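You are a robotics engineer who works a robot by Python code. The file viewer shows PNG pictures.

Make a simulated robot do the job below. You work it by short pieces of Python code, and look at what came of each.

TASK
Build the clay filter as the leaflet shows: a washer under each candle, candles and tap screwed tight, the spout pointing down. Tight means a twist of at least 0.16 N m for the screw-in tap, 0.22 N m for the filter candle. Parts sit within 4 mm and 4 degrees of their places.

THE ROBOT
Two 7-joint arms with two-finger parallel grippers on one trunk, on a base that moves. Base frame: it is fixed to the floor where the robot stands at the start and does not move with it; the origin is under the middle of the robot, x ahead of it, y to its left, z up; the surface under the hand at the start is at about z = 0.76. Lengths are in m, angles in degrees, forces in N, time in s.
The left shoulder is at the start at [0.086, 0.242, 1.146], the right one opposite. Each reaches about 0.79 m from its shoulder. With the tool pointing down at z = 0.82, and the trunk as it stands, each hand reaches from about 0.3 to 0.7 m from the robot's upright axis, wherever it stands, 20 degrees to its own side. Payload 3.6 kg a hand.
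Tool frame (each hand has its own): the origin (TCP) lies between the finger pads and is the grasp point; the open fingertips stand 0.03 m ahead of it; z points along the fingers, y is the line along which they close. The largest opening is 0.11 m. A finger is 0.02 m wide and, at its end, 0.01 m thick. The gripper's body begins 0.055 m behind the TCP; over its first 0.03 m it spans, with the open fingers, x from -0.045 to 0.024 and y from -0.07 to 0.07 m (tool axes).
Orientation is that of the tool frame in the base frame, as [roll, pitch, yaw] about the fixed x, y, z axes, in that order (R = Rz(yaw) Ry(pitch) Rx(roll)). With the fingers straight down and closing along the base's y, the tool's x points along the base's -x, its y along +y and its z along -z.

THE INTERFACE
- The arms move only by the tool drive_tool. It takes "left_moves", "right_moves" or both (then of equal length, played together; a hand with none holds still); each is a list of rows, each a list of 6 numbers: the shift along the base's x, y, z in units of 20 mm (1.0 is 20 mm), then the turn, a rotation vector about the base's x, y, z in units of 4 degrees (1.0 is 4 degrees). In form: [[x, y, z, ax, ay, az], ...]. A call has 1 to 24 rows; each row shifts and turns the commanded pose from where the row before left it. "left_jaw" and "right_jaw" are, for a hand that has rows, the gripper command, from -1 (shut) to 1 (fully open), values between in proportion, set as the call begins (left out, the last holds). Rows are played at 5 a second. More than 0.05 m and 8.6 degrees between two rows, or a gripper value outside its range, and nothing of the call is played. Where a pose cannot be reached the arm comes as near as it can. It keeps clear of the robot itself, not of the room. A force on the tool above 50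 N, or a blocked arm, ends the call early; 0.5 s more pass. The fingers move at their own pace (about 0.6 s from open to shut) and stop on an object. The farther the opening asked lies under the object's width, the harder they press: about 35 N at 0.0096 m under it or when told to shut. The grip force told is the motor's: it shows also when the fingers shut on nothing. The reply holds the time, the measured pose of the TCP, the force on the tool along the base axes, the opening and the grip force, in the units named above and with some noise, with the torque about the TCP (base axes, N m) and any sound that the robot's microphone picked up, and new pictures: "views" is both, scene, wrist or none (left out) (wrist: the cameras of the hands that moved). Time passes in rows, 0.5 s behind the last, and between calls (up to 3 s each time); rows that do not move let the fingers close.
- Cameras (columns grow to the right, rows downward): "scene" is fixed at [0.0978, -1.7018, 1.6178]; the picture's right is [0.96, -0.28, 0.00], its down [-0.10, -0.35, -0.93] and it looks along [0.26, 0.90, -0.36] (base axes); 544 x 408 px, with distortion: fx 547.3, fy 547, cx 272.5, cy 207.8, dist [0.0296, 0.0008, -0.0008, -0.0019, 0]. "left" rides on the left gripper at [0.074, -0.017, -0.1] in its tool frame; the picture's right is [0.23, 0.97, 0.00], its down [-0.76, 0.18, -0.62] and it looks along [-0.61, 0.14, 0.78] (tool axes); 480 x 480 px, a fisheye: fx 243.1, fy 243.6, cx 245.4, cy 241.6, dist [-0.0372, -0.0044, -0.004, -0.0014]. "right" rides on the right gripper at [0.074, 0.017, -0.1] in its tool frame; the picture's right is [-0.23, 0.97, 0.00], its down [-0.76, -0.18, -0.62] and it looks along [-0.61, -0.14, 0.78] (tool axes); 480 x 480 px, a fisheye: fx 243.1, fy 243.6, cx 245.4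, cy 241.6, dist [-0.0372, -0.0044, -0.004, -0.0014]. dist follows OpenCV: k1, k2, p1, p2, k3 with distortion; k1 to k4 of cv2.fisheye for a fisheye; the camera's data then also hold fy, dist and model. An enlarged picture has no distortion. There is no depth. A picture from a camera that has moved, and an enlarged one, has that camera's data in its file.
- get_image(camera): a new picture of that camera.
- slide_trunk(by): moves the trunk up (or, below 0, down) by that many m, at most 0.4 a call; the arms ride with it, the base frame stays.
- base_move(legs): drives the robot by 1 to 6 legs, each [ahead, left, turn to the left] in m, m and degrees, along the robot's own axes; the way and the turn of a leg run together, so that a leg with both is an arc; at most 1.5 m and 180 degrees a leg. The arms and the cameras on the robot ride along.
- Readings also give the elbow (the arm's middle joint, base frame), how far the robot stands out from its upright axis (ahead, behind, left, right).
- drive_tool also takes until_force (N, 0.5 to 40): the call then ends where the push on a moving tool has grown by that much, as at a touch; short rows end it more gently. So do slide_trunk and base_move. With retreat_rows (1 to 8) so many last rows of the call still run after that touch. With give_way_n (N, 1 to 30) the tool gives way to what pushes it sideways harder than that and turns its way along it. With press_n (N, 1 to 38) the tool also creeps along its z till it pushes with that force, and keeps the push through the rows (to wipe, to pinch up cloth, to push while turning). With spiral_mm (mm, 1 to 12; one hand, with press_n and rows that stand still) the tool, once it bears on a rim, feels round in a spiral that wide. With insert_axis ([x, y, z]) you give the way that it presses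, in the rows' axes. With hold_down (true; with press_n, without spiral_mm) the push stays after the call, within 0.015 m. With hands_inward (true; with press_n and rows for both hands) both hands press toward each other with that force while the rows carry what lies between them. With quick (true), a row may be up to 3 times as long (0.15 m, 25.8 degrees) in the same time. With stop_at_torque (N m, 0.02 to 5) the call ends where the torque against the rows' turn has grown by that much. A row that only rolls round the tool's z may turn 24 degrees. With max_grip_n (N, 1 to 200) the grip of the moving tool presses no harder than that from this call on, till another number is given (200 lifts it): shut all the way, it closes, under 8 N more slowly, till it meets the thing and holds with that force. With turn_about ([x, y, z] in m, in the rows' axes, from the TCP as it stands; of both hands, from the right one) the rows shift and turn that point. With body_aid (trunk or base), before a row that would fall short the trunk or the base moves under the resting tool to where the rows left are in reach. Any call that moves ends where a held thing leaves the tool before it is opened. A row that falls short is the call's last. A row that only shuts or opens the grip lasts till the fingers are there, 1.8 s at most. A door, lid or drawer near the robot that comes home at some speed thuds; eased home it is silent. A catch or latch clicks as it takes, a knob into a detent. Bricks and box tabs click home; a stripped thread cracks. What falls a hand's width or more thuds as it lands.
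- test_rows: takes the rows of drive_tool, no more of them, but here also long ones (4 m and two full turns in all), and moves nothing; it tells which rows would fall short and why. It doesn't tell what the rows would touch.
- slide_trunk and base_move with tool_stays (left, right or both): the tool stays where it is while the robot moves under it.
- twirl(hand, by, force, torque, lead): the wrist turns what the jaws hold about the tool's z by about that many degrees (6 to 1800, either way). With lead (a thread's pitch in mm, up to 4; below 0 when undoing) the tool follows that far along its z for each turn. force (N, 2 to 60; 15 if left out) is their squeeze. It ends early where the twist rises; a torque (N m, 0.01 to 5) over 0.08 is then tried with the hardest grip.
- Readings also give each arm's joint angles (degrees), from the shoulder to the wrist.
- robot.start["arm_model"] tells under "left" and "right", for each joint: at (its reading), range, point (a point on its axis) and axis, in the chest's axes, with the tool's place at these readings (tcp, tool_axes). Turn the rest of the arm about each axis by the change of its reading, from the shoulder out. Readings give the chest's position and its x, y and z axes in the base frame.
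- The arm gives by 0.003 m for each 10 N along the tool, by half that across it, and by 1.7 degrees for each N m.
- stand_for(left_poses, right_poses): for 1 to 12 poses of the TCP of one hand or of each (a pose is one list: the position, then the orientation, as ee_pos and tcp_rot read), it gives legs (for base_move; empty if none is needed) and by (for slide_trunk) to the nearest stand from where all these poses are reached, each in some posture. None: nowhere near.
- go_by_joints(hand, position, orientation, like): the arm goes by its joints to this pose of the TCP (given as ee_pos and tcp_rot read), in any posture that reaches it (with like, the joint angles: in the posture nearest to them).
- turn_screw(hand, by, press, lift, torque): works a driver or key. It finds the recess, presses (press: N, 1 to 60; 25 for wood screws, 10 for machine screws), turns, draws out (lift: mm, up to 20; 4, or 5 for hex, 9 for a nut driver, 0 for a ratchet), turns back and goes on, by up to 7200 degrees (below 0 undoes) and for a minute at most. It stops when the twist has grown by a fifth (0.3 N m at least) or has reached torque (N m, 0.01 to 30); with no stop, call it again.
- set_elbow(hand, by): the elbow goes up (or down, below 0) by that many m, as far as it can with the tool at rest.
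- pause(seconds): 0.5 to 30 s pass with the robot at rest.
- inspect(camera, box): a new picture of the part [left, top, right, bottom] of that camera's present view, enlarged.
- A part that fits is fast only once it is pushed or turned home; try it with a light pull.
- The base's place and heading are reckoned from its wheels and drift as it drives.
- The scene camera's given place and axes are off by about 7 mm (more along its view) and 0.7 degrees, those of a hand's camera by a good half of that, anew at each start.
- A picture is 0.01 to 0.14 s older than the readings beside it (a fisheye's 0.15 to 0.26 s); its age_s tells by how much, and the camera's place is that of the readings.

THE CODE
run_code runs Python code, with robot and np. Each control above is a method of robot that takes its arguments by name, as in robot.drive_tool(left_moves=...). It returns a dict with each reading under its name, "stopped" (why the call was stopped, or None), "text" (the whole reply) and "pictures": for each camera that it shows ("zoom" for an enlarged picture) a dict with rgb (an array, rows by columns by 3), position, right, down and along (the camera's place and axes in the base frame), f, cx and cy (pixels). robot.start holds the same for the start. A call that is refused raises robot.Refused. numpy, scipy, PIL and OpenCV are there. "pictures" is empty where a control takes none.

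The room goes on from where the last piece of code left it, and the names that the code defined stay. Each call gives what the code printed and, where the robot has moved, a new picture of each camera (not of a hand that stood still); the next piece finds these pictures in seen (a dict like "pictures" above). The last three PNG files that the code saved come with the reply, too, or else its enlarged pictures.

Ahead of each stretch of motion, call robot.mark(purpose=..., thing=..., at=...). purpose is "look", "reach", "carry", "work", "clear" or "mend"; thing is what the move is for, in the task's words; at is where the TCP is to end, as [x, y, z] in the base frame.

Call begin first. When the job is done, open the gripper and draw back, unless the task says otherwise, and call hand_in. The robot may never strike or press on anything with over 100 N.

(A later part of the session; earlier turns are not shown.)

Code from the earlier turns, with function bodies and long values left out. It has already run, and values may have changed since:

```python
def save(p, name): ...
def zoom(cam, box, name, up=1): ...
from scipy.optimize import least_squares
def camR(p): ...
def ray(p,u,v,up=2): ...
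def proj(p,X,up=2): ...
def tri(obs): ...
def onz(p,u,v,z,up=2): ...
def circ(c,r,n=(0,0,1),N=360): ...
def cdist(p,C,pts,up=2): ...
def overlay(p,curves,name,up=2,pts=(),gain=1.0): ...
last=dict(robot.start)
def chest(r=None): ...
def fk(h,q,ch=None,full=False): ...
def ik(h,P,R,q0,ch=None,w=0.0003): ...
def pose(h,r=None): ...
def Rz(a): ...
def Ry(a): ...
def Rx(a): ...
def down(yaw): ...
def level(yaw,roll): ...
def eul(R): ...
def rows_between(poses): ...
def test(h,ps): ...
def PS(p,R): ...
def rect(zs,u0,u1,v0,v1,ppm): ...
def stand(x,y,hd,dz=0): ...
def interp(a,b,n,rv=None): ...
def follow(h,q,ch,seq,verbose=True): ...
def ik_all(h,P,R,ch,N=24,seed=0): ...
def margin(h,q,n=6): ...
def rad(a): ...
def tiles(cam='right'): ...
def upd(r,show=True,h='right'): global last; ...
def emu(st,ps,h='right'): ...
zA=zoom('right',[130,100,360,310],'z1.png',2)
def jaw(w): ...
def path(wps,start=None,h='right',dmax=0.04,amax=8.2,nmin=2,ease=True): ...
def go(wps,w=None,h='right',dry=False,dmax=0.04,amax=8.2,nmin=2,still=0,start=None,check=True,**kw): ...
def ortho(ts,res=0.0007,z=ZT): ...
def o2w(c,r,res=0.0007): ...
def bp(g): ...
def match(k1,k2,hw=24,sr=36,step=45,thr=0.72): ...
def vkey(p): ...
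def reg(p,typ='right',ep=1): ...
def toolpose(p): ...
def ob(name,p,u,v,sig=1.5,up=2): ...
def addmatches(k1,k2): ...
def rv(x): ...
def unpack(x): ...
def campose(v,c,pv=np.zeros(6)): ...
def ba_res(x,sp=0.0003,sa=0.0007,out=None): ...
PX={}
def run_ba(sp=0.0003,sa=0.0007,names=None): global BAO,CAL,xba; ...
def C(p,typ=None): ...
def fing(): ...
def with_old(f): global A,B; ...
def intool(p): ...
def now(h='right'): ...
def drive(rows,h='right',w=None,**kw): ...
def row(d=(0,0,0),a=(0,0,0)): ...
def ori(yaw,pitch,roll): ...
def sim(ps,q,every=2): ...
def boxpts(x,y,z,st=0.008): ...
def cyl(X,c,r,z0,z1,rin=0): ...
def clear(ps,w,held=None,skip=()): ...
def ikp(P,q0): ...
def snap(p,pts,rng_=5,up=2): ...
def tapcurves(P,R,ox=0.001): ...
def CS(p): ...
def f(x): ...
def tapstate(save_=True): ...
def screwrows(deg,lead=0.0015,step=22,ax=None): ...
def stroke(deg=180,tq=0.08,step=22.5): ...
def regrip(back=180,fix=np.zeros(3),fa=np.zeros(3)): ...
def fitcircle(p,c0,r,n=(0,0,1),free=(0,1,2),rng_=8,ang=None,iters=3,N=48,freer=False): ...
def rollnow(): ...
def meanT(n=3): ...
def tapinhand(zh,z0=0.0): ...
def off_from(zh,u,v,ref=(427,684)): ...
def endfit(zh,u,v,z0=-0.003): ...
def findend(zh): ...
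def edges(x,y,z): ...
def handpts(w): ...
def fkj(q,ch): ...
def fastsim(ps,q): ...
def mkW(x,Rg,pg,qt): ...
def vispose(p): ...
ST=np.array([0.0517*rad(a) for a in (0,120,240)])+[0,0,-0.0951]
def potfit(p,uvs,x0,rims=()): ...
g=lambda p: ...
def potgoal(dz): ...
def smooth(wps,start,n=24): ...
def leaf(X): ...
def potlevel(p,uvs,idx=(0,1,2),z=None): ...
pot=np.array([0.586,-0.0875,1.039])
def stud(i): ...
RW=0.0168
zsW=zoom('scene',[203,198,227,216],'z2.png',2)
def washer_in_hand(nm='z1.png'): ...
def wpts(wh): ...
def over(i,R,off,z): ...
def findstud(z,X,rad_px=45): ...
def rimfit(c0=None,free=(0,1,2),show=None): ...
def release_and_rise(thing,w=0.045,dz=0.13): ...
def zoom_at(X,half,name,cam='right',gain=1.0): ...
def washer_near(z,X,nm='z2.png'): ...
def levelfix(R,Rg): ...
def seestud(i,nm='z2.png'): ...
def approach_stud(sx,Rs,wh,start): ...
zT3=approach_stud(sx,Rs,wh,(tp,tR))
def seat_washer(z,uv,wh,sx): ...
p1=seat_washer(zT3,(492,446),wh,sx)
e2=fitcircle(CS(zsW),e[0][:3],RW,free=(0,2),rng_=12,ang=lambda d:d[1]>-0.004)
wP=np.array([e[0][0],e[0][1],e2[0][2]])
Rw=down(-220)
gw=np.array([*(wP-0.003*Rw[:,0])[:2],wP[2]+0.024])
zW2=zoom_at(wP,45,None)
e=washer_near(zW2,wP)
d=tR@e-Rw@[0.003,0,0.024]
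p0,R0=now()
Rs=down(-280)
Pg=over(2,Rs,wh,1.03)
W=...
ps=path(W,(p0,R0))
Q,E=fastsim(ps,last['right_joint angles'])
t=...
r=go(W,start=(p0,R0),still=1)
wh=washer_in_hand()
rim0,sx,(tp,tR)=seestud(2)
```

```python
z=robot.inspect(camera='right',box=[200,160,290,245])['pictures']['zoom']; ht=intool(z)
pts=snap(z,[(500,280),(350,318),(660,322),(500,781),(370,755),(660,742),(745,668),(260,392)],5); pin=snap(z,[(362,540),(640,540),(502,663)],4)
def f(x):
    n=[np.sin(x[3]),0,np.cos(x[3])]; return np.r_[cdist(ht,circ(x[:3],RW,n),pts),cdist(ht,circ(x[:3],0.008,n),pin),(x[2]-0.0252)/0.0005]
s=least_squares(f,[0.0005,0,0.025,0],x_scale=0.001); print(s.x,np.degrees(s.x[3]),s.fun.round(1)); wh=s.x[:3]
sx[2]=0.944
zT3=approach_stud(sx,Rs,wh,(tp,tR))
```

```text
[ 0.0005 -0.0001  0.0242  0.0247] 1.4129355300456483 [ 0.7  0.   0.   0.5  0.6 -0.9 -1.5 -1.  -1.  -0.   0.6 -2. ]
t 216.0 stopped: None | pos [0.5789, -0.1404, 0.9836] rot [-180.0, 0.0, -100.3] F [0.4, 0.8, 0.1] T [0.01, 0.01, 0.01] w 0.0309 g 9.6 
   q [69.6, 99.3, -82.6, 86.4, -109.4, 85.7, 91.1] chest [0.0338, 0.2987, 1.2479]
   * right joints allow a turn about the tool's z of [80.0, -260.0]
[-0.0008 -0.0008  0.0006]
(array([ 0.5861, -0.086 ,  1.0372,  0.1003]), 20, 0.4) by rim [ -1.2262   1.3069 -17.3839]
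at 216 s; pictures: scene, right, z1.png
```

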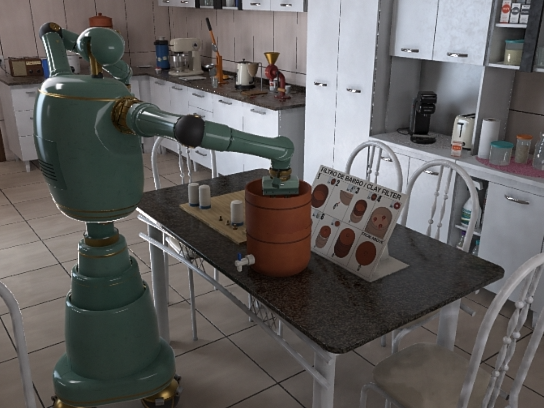

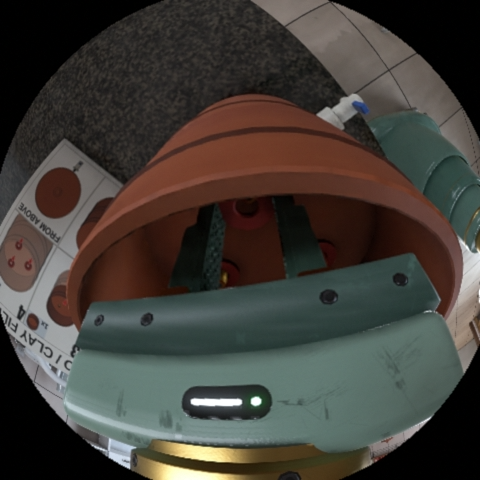

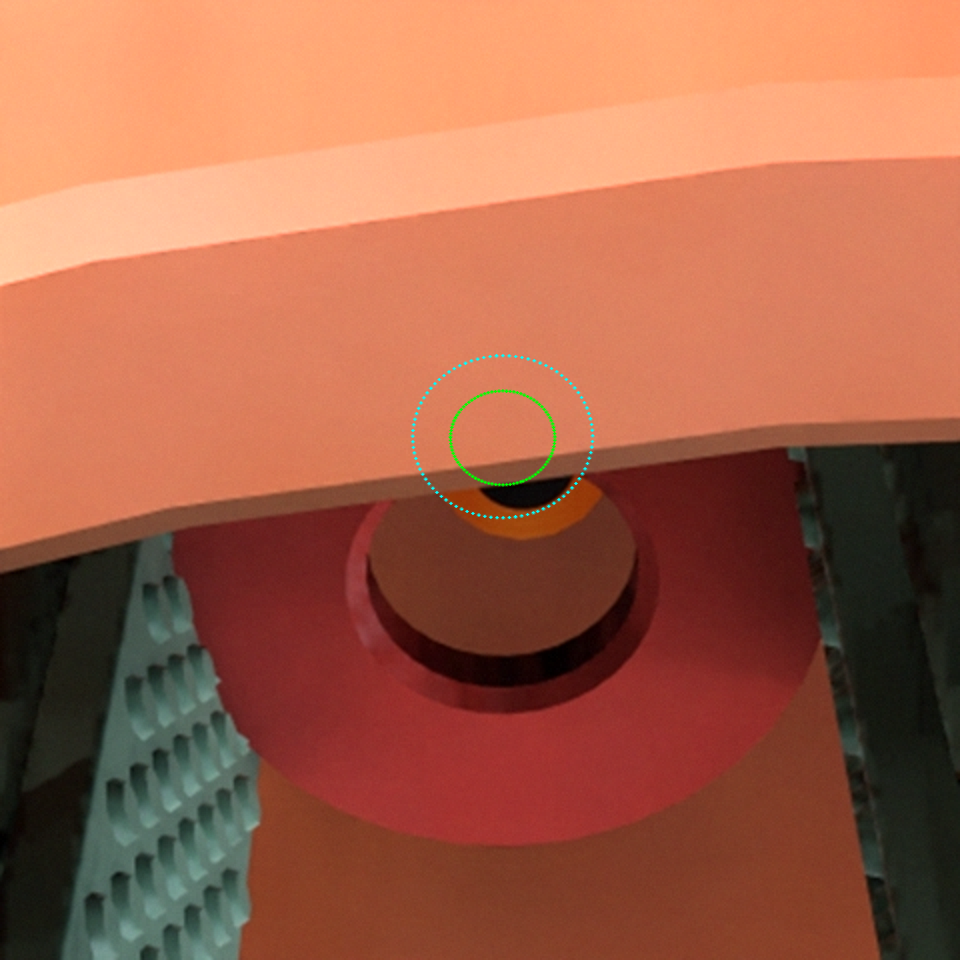

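```python
import inspect as _i
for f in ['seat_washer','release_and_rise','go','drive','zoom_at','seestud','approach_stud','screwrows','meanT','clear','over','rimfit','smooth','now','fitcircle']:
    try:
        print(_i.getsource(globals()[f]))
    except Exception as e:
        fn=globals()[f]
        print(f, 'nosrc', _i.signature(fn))
print(now())
zz=zoom_at(stud(2),0.03,'chk')
```

```text
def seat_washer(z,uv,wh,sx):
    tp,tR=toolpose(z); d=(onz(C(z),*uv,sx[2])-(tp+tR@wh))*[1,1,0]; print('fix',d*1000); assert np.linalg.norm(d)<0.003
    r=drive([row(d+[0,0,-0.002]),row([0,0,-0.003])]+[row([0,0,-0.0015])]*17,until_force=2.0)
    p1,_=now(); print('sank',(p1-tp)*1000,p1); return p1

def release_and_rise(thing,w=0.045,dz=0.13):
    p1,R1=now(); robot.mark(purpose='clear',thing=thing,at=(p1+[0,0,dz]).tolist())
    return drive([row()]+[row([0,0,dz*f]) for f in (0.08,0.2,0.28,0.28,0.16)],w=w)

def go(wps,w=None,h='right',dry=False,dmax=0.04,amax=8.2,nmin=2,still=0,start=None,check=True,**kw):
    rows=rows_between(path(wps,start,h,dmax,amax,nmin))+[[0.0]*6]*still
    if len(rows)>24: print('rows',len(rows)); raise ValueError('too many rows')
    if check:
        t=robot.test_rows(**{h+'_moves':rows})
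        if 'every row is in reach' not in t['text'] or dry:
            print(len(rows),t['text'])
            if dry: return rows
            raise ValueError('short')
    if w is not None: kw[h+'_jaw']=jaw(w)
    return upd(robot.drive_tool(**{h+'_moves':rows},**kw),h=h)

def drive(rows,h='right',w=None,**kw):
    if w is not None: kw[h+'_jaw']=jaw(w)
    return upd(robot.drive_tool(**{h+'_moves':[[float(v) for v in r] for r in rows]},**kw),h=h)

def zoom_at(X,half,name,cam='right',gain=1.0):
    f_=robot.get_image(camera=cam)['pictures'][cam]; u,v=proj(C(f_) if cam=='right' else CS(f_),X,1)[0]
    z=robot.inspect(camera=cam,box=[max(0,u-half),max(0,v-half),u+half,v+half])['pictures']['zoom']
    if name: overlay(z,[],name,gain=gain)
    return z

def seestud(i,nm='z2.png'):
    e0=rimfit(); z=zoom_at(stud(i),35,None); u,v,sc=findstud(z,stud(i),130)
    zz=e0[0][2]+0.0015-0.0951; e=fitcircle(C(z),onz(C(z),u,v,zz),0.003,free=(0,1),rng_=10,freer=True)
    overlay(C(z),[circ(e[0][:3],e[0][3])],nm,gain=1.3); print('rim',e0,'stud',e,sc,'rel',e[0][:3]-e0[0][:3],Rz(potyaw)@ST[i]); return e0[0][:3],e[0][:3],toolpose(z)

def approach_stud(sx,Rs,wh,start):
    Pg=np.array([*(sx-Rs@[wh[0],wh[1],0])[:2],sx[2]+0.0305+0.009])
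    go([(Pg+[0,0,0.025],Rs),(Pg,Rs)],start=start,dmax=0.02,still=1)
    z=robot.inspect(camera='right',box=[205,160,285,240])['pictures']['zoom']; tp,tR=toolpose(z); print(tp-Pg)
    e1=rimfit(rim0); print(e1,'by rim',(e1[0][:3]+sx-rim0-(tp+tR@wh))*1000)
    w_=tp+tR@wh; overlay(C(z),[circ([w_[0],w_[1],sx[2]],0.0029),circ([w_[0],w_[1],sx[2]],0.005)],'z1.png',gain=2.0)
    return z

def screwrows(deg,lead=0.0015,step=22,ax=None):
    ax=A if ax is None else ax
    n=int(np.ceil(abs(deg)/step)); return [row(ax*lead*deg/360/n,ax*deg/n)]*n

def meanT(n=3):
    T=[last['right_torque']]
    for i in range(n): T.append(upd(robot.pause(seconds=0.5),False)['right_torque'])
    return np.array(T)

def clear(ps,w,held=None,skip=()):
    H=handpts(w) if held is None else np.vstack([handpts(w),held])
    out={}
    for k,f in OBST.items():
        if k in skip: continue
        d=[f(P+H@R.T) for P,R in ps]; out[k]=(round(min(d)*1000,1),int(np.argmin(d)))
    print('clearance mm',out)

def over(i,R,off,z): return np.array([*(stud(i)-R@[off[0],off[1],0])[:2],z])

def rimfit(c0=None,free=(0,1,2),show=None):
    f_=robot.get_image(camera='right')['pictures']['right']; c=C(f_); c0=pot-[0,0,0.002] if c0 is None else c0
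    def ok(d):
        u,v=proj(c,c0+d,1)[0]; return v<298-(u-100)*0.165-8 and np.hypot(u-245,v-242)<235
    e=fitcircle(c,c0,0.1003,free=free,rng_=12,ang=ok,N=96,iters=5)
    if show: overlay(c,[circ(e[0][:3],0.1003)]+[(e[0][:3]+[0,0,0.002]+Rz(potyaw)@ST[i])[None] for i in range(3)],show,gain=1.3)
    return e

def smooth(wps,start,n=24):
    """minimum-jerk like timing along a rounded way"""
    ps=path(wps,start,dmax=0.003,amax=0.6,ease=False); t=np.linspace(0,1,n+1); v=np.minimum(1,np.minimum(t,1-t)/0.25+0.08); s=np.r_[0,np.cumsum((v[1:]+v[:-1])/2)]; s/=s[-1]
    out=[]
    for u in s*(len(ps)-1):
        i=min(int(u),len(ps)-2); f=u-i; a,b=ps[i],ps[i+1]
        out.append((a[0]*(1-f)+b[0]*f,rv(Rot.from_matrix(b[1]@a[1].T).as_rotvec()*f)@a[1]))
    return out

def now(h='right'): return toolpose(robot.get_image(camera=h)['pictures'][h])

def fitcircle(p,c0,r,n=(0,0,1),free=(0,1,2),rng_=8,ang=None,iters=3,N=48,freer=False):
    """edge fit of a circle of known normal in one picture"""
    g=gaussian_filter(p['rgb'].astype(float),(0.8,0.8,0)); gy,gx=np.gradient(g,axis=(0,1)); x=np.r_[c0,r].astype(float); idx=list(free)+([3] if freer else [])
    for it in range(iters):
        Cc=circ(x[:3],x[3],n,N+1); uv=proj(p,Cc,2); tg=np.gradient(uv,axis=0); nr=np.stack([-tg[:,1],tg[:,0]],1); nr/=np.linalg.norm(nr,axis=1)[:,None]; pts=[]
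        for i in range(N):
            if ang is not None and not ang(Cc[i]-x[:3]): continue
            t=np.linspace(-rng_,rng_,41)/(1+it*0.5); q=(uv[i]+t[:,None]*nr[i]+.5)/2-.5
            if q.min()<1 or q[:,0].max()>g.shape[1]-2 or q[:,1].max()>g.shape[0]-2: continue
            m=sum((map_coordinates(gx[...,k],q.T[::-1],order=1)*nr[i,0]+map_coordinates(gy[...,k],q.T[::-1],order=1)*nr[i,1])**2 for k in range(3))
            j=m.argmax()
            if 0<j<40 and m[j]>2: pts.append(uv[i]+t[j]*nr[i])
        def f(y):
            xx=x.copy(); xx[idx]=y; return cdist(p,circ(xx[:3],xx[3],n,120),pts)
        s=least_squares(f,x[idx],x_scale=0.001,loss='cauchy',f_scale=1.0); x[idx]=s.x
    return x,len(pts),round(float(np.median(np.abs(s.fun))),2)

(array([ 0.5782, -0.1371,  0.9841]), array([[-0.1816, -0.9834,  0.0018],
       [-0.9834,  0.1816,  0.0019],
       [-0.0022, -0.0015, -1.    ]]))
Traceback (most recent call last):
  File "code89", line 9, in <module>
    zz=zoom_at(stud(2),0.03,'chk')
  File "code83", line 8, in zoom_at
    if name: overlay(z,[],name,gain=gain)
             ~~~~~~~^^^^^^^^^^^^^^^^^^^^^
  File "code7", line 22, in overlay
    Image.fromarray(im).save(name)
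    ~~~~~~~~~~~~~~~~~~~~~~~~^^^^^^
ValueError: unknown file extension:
at 216 s; pictures: 446_zoom.png
```

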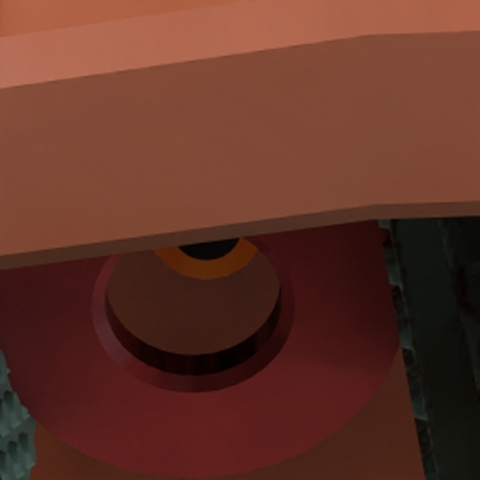

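```python
X=onz(C(zT3),524,461,sx[2])
overlay(C(zT3),[circ(X,0.0029),circ(X,0.005)],'z1.png',gain=2.0)
tp,tR=toolpose(zT3); print((X-(tp+tR@wh))*1000, sx, wh)
```

```text
[ -0.5493   1.8054 -15.8975] [ 0.579  -0.1368  0.944 ] [ 0.0005 -0.0001  0.0242]
at 216 s; pictures: z1.png
```

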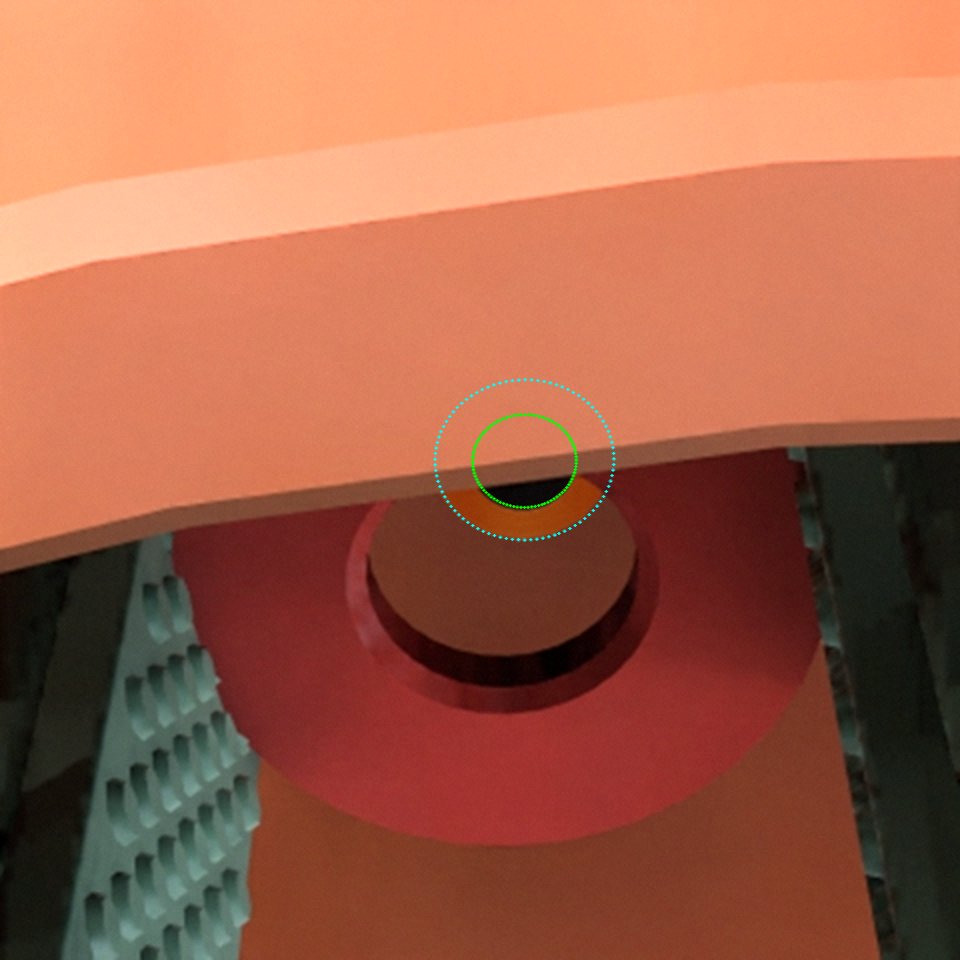

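```python
robot.mark(purpose='carry',thing='washer',at=[float(sx[0]),float(sx[1]),0.959])
p1=seat_washer(zT3,(524,461),wh,sx); print(p1)
assert p1[2]<0.9625
release_and_rise('washer')
z=zoom_at(stud(2)-[0,0,0.008],35,'z2.png',gain=1.4)
```

```text
fix [-0.5493  1.8054 -0.    ]
t 220.1 stopped: stopped in row 18 (right hand): the force on the tool changed by as much as was asked; the commanded pose now lies on the row's line, as far along as the tool got | pos [0.5795, -0.137, 0.9583] rot [-180.0, 0.0, -100.4] F [-0.7, -0.1, 1.7] T [0.01, -0.01, -0.01] w 0.0309 g 10.4 
   q [68.0, 97.5, -85.3, 85.0, -107.1, 80.2, 93.3] chest [0.0337, 0.2987, 1.2479]
   * right joints allow a turn about the tool's z of [80.0, -260.0]
   * stopped in row 18 (right hand) the force on the tool changed by as much as was asked; the commanded pose now lies on the row's line, as far along as the tool got
sank [  1.8418   0.166  -25.6115] [ 0.5801 -0.1369  0.9585]
[ 0.5801 -0.1369  0.9585]
t 221.9 stopped: None | pos [0.5782, -0.1357, 1.0901] rot [-179.9, 0.0, -100.4] F [0.6, 0.0, 0.2] T [-0.04, 0.03, -0.01] w 0.045 g 0.1 
   q [67.7, 102.4, -62.9, 88.3, -119.4, 109.2, 81.7] chest [0.0337, 0.2987, 1.2479]
   * right joints allow a turn about the tool's z of [90.0, -250.0]
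at 222 s; pictures: scene, right, z2.png
```

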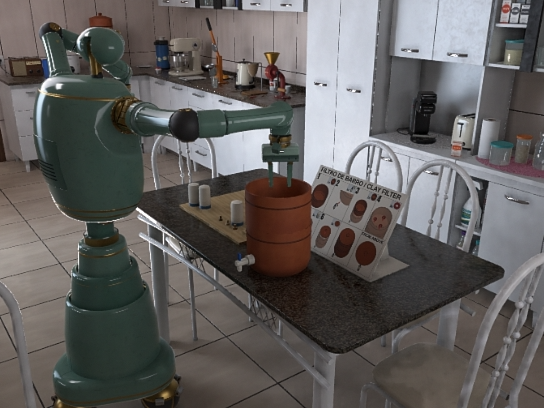

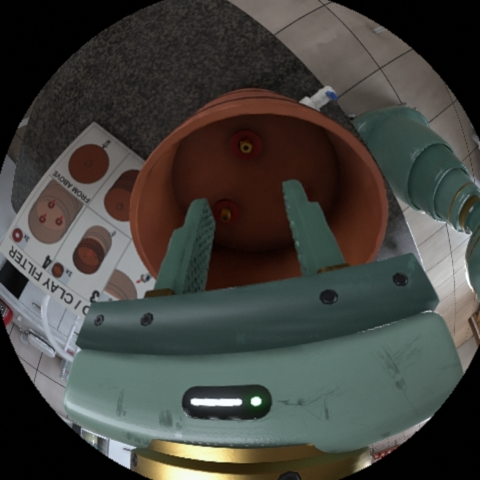

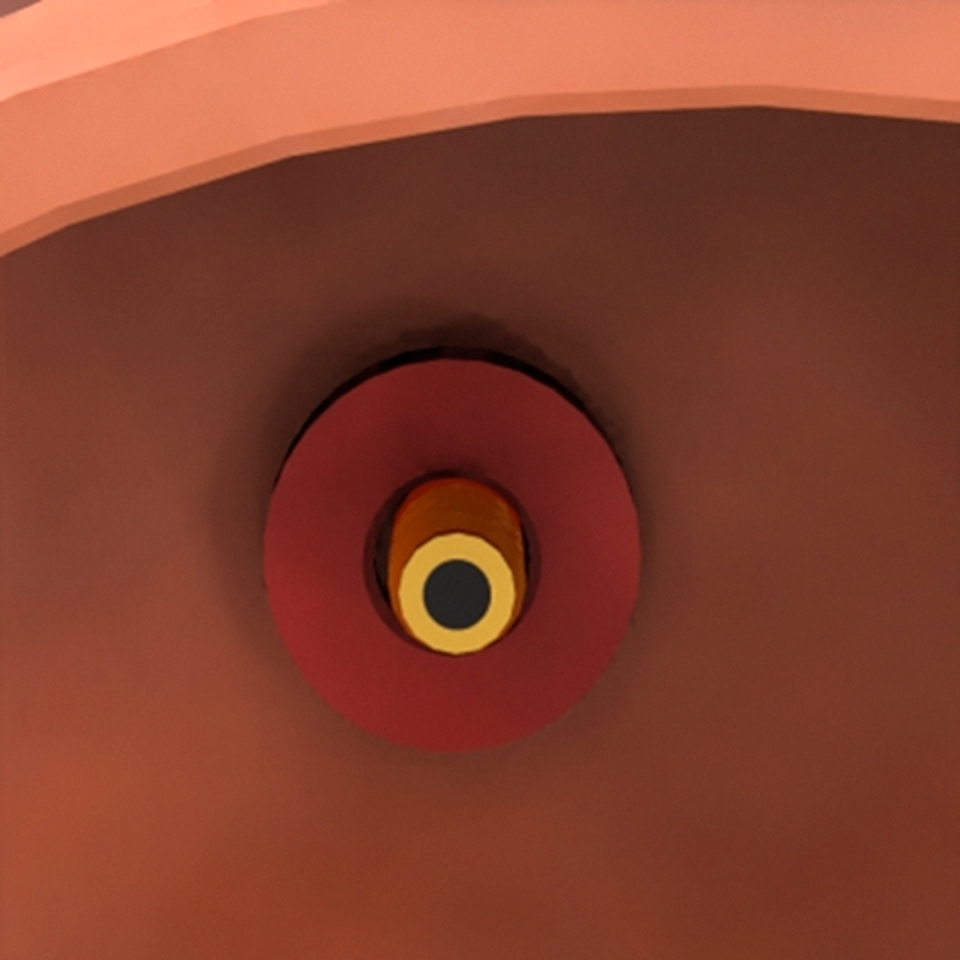

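```python
for k in range(2):
    a2=seestud(2,'z2.png'); 
a0=seestud(0,'z1.png')
z=zoom_at(np.array([0.44,0.4,0.82]),45,'z3.png',cam='scene',gain=1.2)
print(ST)
```

```text
rim (array([ 0.5883, -0.0866,  1.0427,  0.1003]), 53, 0.52) stud (array([ 0.5799, -0.1369,  0.9491,  0.003 ]), 48, 0.28) 2.51 rel [-0.0084 -0.0504 -0.0936] [-0.0088 -0.0509 -0.0951]
rim (array([ 0.5883, -0.0866,  1.0426,  0.1003]), 53, 0.55) stud (array([ 0.5799, -0.1369,  0.949 ,  0.003 ]), 48, 0.27) 2.44 rel [-0.0084 -0.0504 -0.0936] [-0.0088 -0.0509 -0.0951]
rim (array([ 0.5884, -0.0866,  1.0425,  0.1003]), 53, 0.55) stud (array([ 0.6372, -0.0678,  0.9489,  0.0029]), 48, 0.34) 2.11 rel [ 0.0489  0.0188 -0.0936] [ 0.0485  0.0179 -0.0951]
[[ 0.0517  0.     -0.0951]
 [-0.0258  0.0448 -0.0951]
 [-0.0259 -0.0448 -0.0951]]
at 222 s; pictures: z2.png, z1.png, z3.png
```

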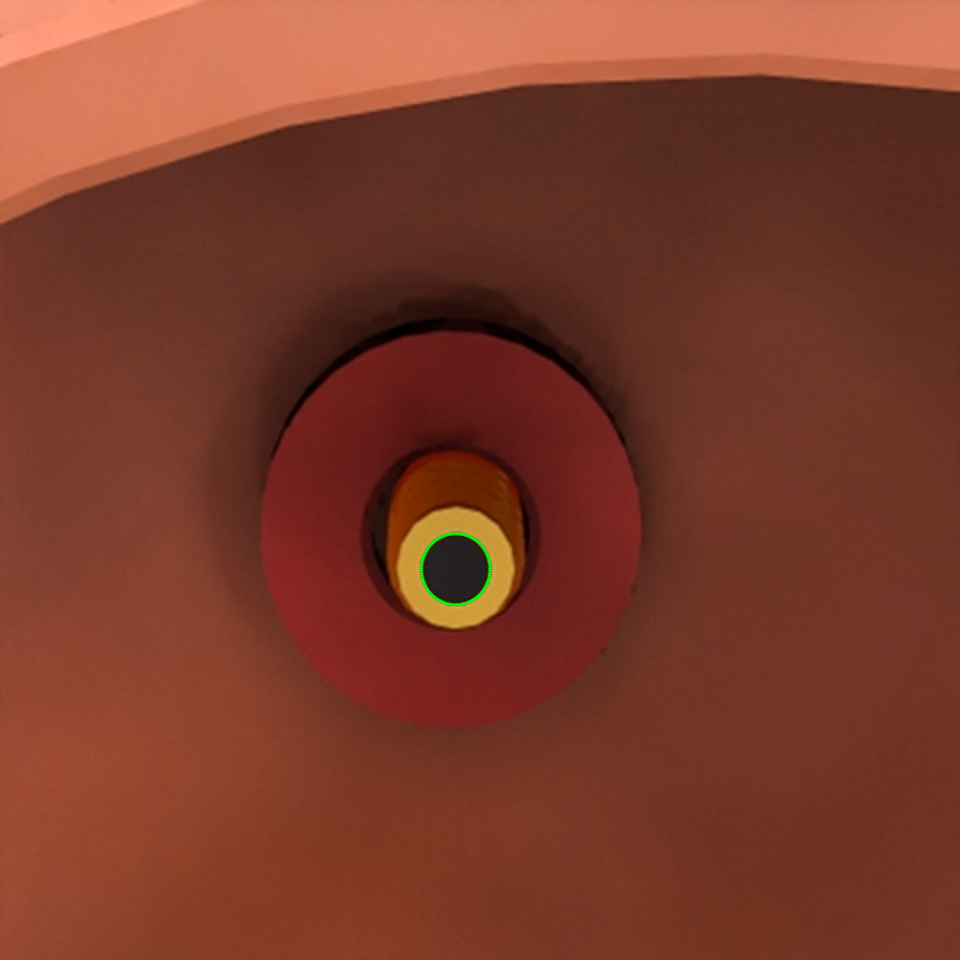

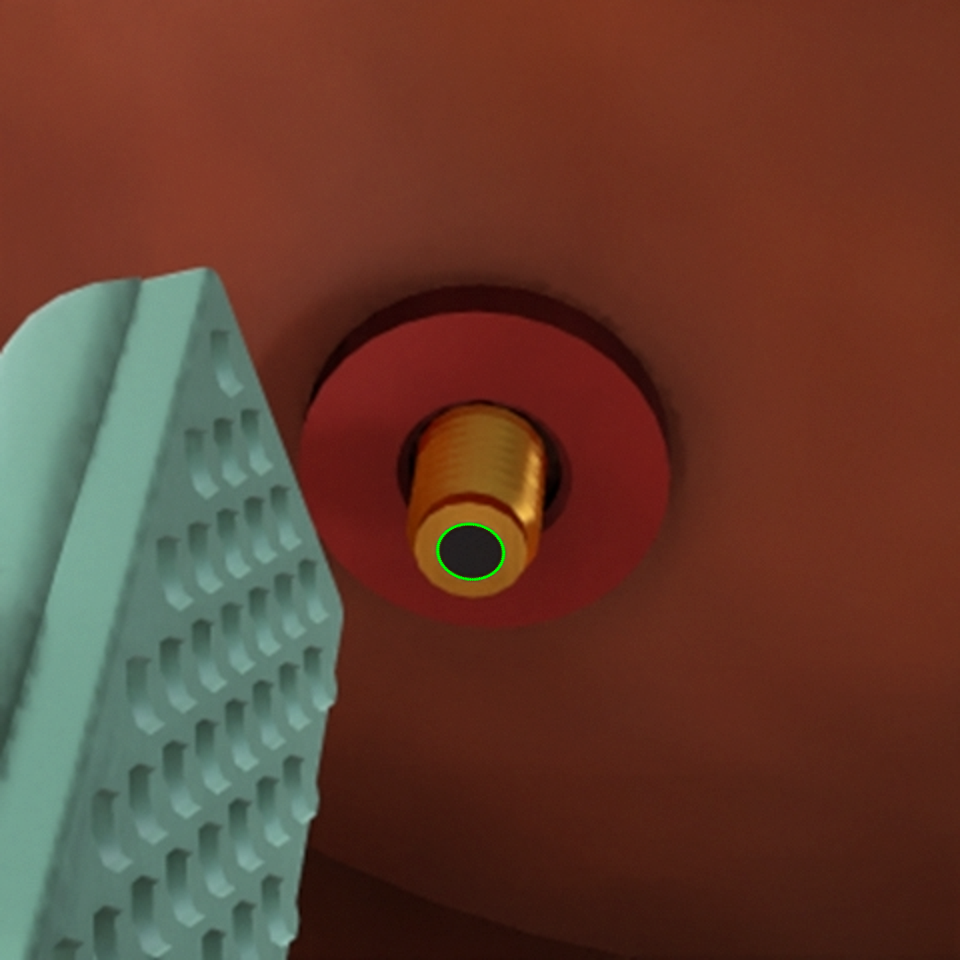

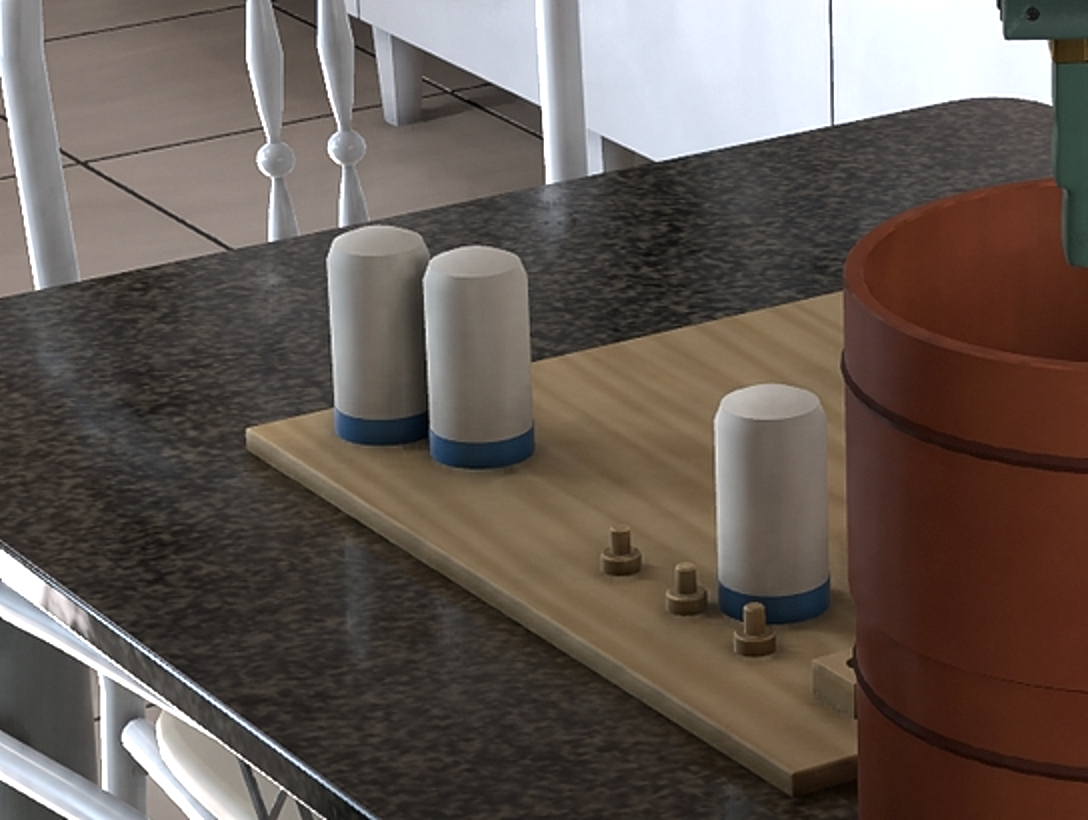

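```python
st=now(); c=PX['c1'].copy(); Rg=down(-160)
wps=[(np.array([0.555,0.03,1.10]),down(-225)),(np.array([0.525,0.22,1.02]),down(-175)),(c+[0,0,0.065],Rg)]
ps=path(wps,st); print(len(ps)); clear(ps,0.075)
robot.mark(purpose='reach',thing='filter candle',at=c.tolist())
go(wps,start=st,w=0.075,still=1,max_grip_n=200)
def seecandle(c,nm='z1.png'):
    z=zoom_at(c-[0,0,0.03],70,None); cz=C(z)
    e=fitcircle(cz,c,0.022,free=(0,1),rng_=30,freer=True,iters=5)
    overlay(cz,[circ(e[0][:3],e[0][3]),circ([*e[0][:2],0.772],0.026)],nm,gain=1.0); print(e,toolpose(z)[0]); return z,e
zc,ec=seecandle(c)
```

```text
18
clearance mm {'table': (np.float64(137.9), 17), 'low': (np.float64(139.8), 0), 'upp': (np.float64(30.4), 8), 'c1': (np.float64(33.4), 17), 'c2': (np.float64(144.9), 17), 'c3': (np.float64(214.8), 17), 'tap': (np.float64(216.1), 0), 'leaf': (np.float64(205.1), 16)}
t 225.8 stopped: None | pos [0.5172, 0.264, 0.9287] rot [179.9, 0.2, 20.2] F [-1.2, 0.1, 0.7] T [0.0, 0.0, 0.02] w 0.0747 g 0.0 
   q [61.5, 51.9, -69.8, 106.3, -145.9, 107.7, 25.5] chest [0.0343, 0.2977, 1.2507]
   * right joints allow a turn about the tool's z of [160.0, -210.0]
(array([0.5179, 0.2661, 0.8644, 0.0229]), 33, 2.23) [0.5145 0.2652 0.9273]
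at 226 s; pictures: scene, right, z1.png
```

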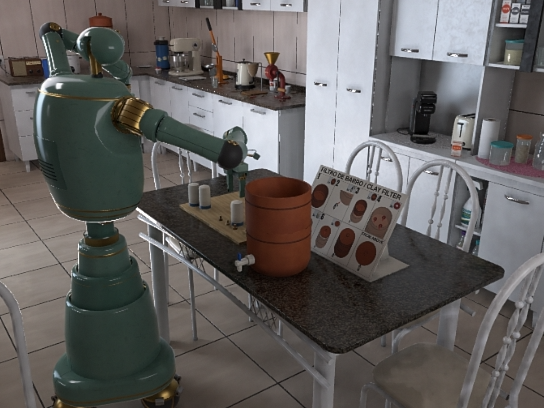

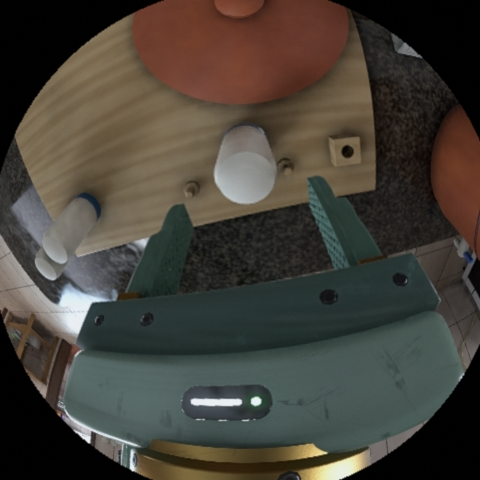

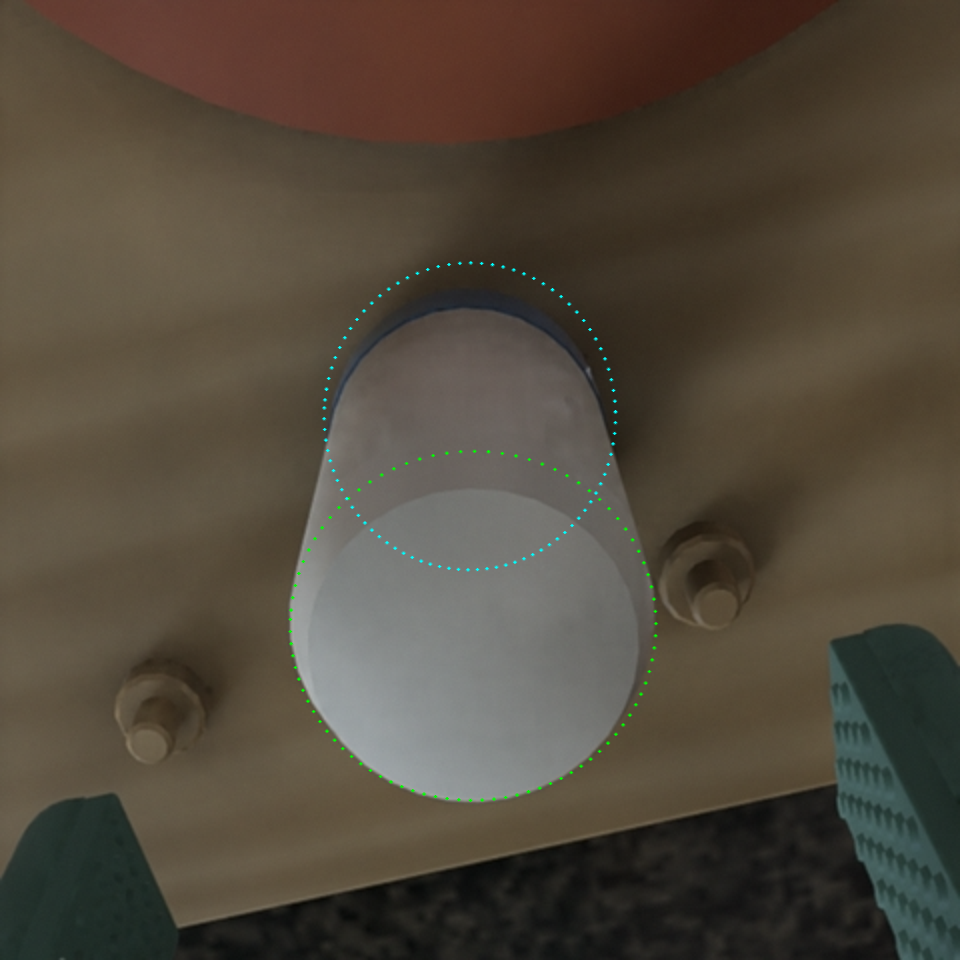

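```python
cz=C(zc)
c0=onz(cz,473,643,0.8644)
e=fitcircle(cz,c0,0.0207,free=(0,1),rng_=8,freer=True,iters=4); print(e)
tp,tR=toolpose(zc); toc=cz['position']-c0; toc[2]=0; toc/=np.linalg.norm(toc)
eb=fitcircle(cz,[*c0[:2],0.772],0.0242,free=(0,1),rng_=8,ang=lambda d:d@toc>0.013,N=96); print(eb)
eb2=fitcircle(cz,[*c0[:2],0.786],0.0242,free=(0,1),rng_=8,ang=lambda d:d@toc>0.009,N=96,freer=True); print(eb2)
# silhouettes
sil=[(312,500),(300,555),(630,500),(645,555)]
def raydist(p,u,v,c):
    o,d=p['position'],(onz(p,u,v,0.8)-p['position']); n=np.array([-d[1],d[0]]); n/=np.linalg.norm(n); return (c[:2]-o[:2])@n
print([round(raydist(cz,u,v,e[0])*1000,2) for u,v in sil])
print('cam',cz['position'],'tcp',tp)
overlay(cz,[circ(e[0][:3],e[0][3]),circ(eb[0][:3],eb[0][3]),circ(eb2[0][:3],eb2[0][3])],'z1.png',gain=1.6)
```

```text
(array([0.5156, 0.2658, 0.8644, 0.0209]), 46, 0.29)
(array([0.5158, 0.2664, 0.772 , 0.0242]), 29, 0.35)
(array([0.5195, 0.2668, 0.786 , 0.0231]), 32, 0.41)
[np.float64(24.15), np.float64(23.87), np.float64(-24.12), np.float64(-24.0)]
cam [0.5873 0.2759 1.0255] tcp [0.5145 0.2652 0.9273]
at 226 s; pictures: z1.png
```

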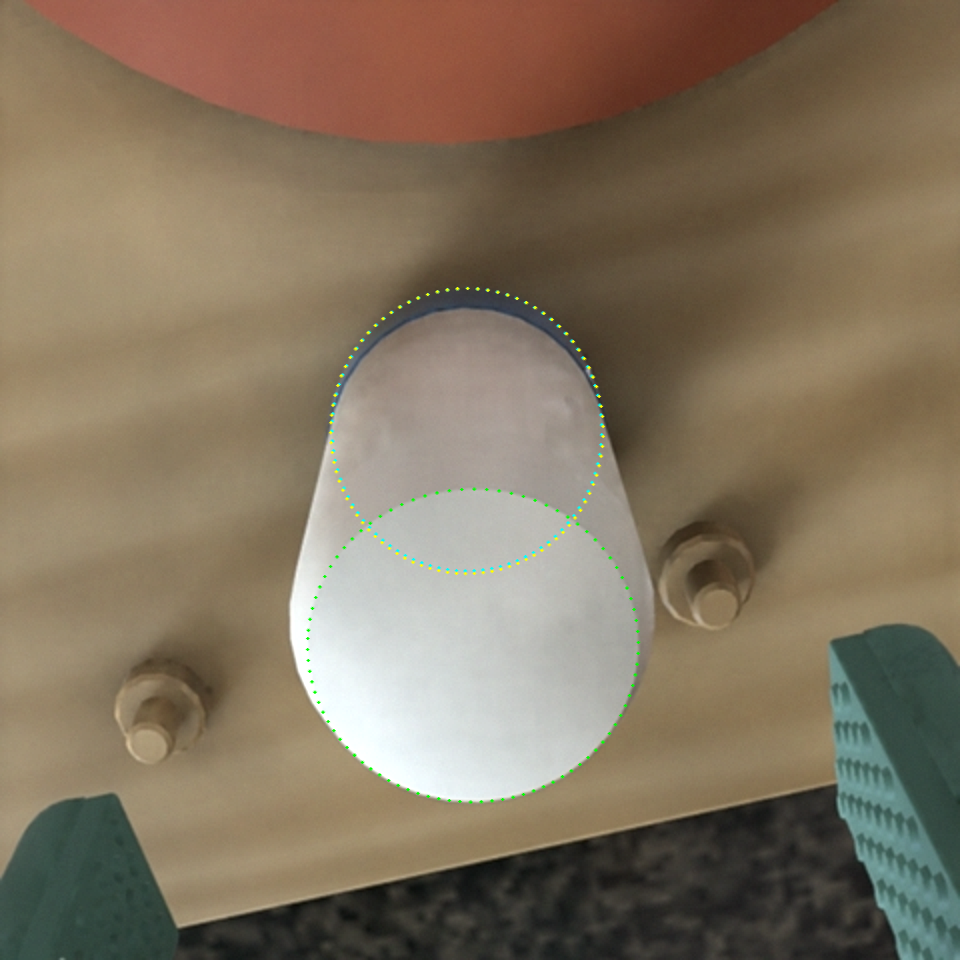

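```python
lidpic1=robot.get_image(camera='right')['pictures']['right']
RTOP=0.0209; RCAN=0.024
top1=e[0][:3].copy()
go([(top1+[0,0,0.03],Rg),(top1-[0,0,0.002],Rg)],start=toolpose(zc),dmax=0.025,still=1)
def candle_in_hand(nm='z1.png',c0=(0,0,-0.002),H=0.0924):
    z=robot.inspect(camera='right',box=[165,125,325,305])['pictures']['zoom']; ht=intool(z)
    e=fitcircle(ht,c0,RTOP,free=(0,1,2),rng_=12,iters=5)
    b=fitcircle(ht,e[0][:3]+[0,0,H],0.0242,free=(0,1),rng_=8,ang=lambda d:d[0]*0.98+d[1]*0.2>0.014,N=96)
    overlay(ht,[circ(e[0][:3],RTOP),circ(b[0][:3],0.0242)],nm,gain=1.5); print('top',e,'foot',b); return z,e[0][:3],b[0][:3]
zh,ct,cb=candle_in_hand(); print(toolpose(zh))
```

```text
t 227.0 stopped: None | pos [0.5174, 0.2642, 0.864] rot [-180.0, 0.2, 20.2] F [0.7, -0.1, 0.3] T [0.05, -0.04, 0.01] w 0.0747 g 0.0 
   q [54.7, 48.9, -70.5, 99.5, -147.7, 98.7, 26.7] chest [0.0344, 0.2978, 1.2507]
   * right joints allow a turn about the tool's z of [150.0, -220.0]
top (array([-0.0006, -0.0015,  0.0003,  0.0209]), 45, 0.42) foot (array([ 0.0003, -0.0015,  0.0927,  0.0242]), 29, 0.27)
(array([0.5179, 0.2642, 0.8639]), array([[ 0.9392,  0.3433, -0.0017],
       [ 0.3433, -0.9392, -0.002 ],
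       [-0.0023,  0.0013, -1.    ]]))
at 227 s; pictures: scene, right, z1.png
```

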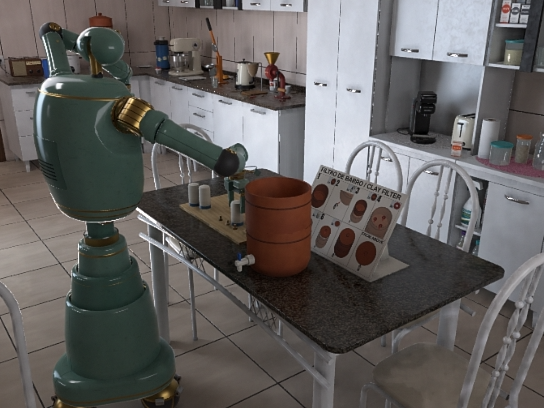

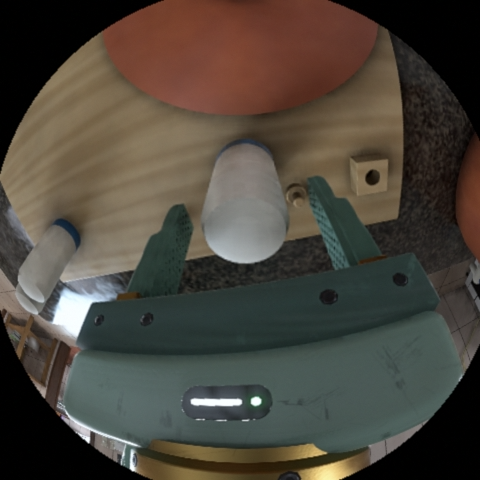

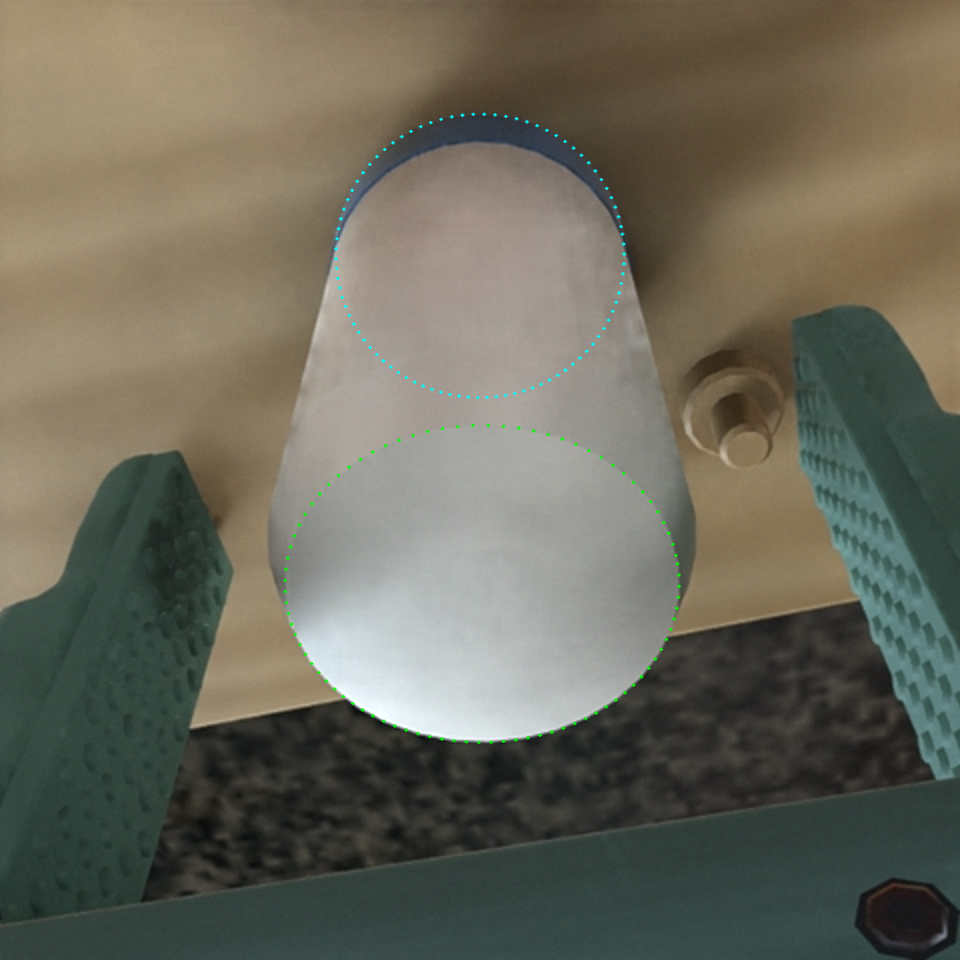

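```python
tp,tR=toolpose(zh)
d=tR@np.array([(ct[0]*2+cb[0])/3,ct[1],0.002])
drive([row(d),row(),row(),row()],w=0.0,max_grip_n=25)
zh,ct,cb=candle_in_hand('z1.png'); pg,Rgr=toolpose(zh); print(pg)
cand=np.vstack([circ([0,0,zz_],RCAN,N=17) if False else np.c_[RCAN*np.cos(np.linspace(0,6.28,16)),RCAN*np.sin(np.linspace(0,6.28,16)),np.full(16,zz_)] for zz_ in np.linspace(0,0.091,8)])
def carry_wps(pg,y0,i,y1):
    S=stud(i)+[0.0015,0.0005,0]; E=np.array([S[0],S[1],1.155])
    u=(E-pg)[:2]; L=np.linalg.norm(u); u/=L
    # where the way meets the pot
    s=np.linspace(0,L,200); dd=np.linalg.norm(pg[:2]+s[:,None]*u-pot[:2],axis=1); s1=s[np.argmax(dd<0.14)]
    return [(pg+[0,0,0.035],down(y0)),(np.r_[pg[:2]+u*s1*0.3,pg[2]+0.18],down(y0+(y1-y0)*0.3)),(np.r_[pg[:2]+u*s1,1.16],down(y0+(y1-y0)*0.7)),(E,down(y1))]
wps=carry_wps(pg,-160,2,-65); ps=path(wps,(pg,Rgr)); print(len(ps)); clear(ps,0.048,cand,skip=('c1',))
Q,E=fastsim(ps,last['right_joints'] if 'right_joints' in last else [54.7,48.9,-70.5,99.5,-147.7,98.7,26.7]); print(Q[-1],E)
go(wps,start=(pg,Rgr),dry=True,still=1); print(list(last.keys()))
```

```text
t 228.3 stopped: None | pos [0.5173, 0.2646, 0.862] rot [-179.9, -0.3, 20.1] F [-1.5, 0.2, 0.7] T [-0.02, 0.12, 0.01] w 0.0475 g 24.0 
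   q [54.4, 48.8, -70.5, 99.5, -148.1, 98.2, 27.2] chest [0.0342, 0.2979, 1.2507]
   * left_mean force [-0.02, -0.11, 0.02]
   * right_mean force [-0.17, 0.37, 0.6]
   * right joints allow a turn about the tool's z of [150.0, -220.0]
top (array([-0.0003, -0.0001, -0.0024,  0.0209]), 47, 0.5) foot (array([ 0.    , -0.0001,  0.09  ,  0.0242]), 29, 0.27)
[0.5164 0.265  0.8611]
17
clearance mm {'table': (np.float64(8.5), 0), 'low': (np.float64(140.6), 8), 'upp': (np.float64(29.9), 12), 'c2': (np.float64(141.1), 0), 'c3': (np.float64(210.6), 0), 'tap': (np.float64(221.0), 16), 'leaf': (np.float64(191.3), 0)}
[  94.6543   98.1564  -71.4336   85.1527 -143.5499  137.5073 -151.2064] 0.00034494394774076706
17 every row is in reach
['stopped', 'text', 't', 'left_ee_pos', 'left_tcp_rot', 'left_wrist_force', 'left_torque', 'left_grip_width', 'left_gripper_force', 'left_joint angles', 'left_elbow', 'right_ee_pos', 'right_tcp_rot', 'right_wrist_force', 'right_torque', 'right_grip_width', 'right_gripper_force', 'right_joint angles', 'right_elbow', 'trunk travel left (down, up)', 'robot x, y, heading', 'stands out', 'chest position', 'chest axes', 'pictures', 'arm_model', "right joints allow a turn about the tool's z of", 'left_mean force', 'right_mean force', 'stopped in row 16 (right hand)', 'stopped in row 3 (right hand)', 'stopped in row 12 (right hand)', 'stopped in row 8 (right hand)', 'stopped in row 11 (right hand)', 'stopped in row 10 (right hand)', 'stopped in row 18 (right hand)']
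at 228 s; pictures: scene, right, z1.png
```

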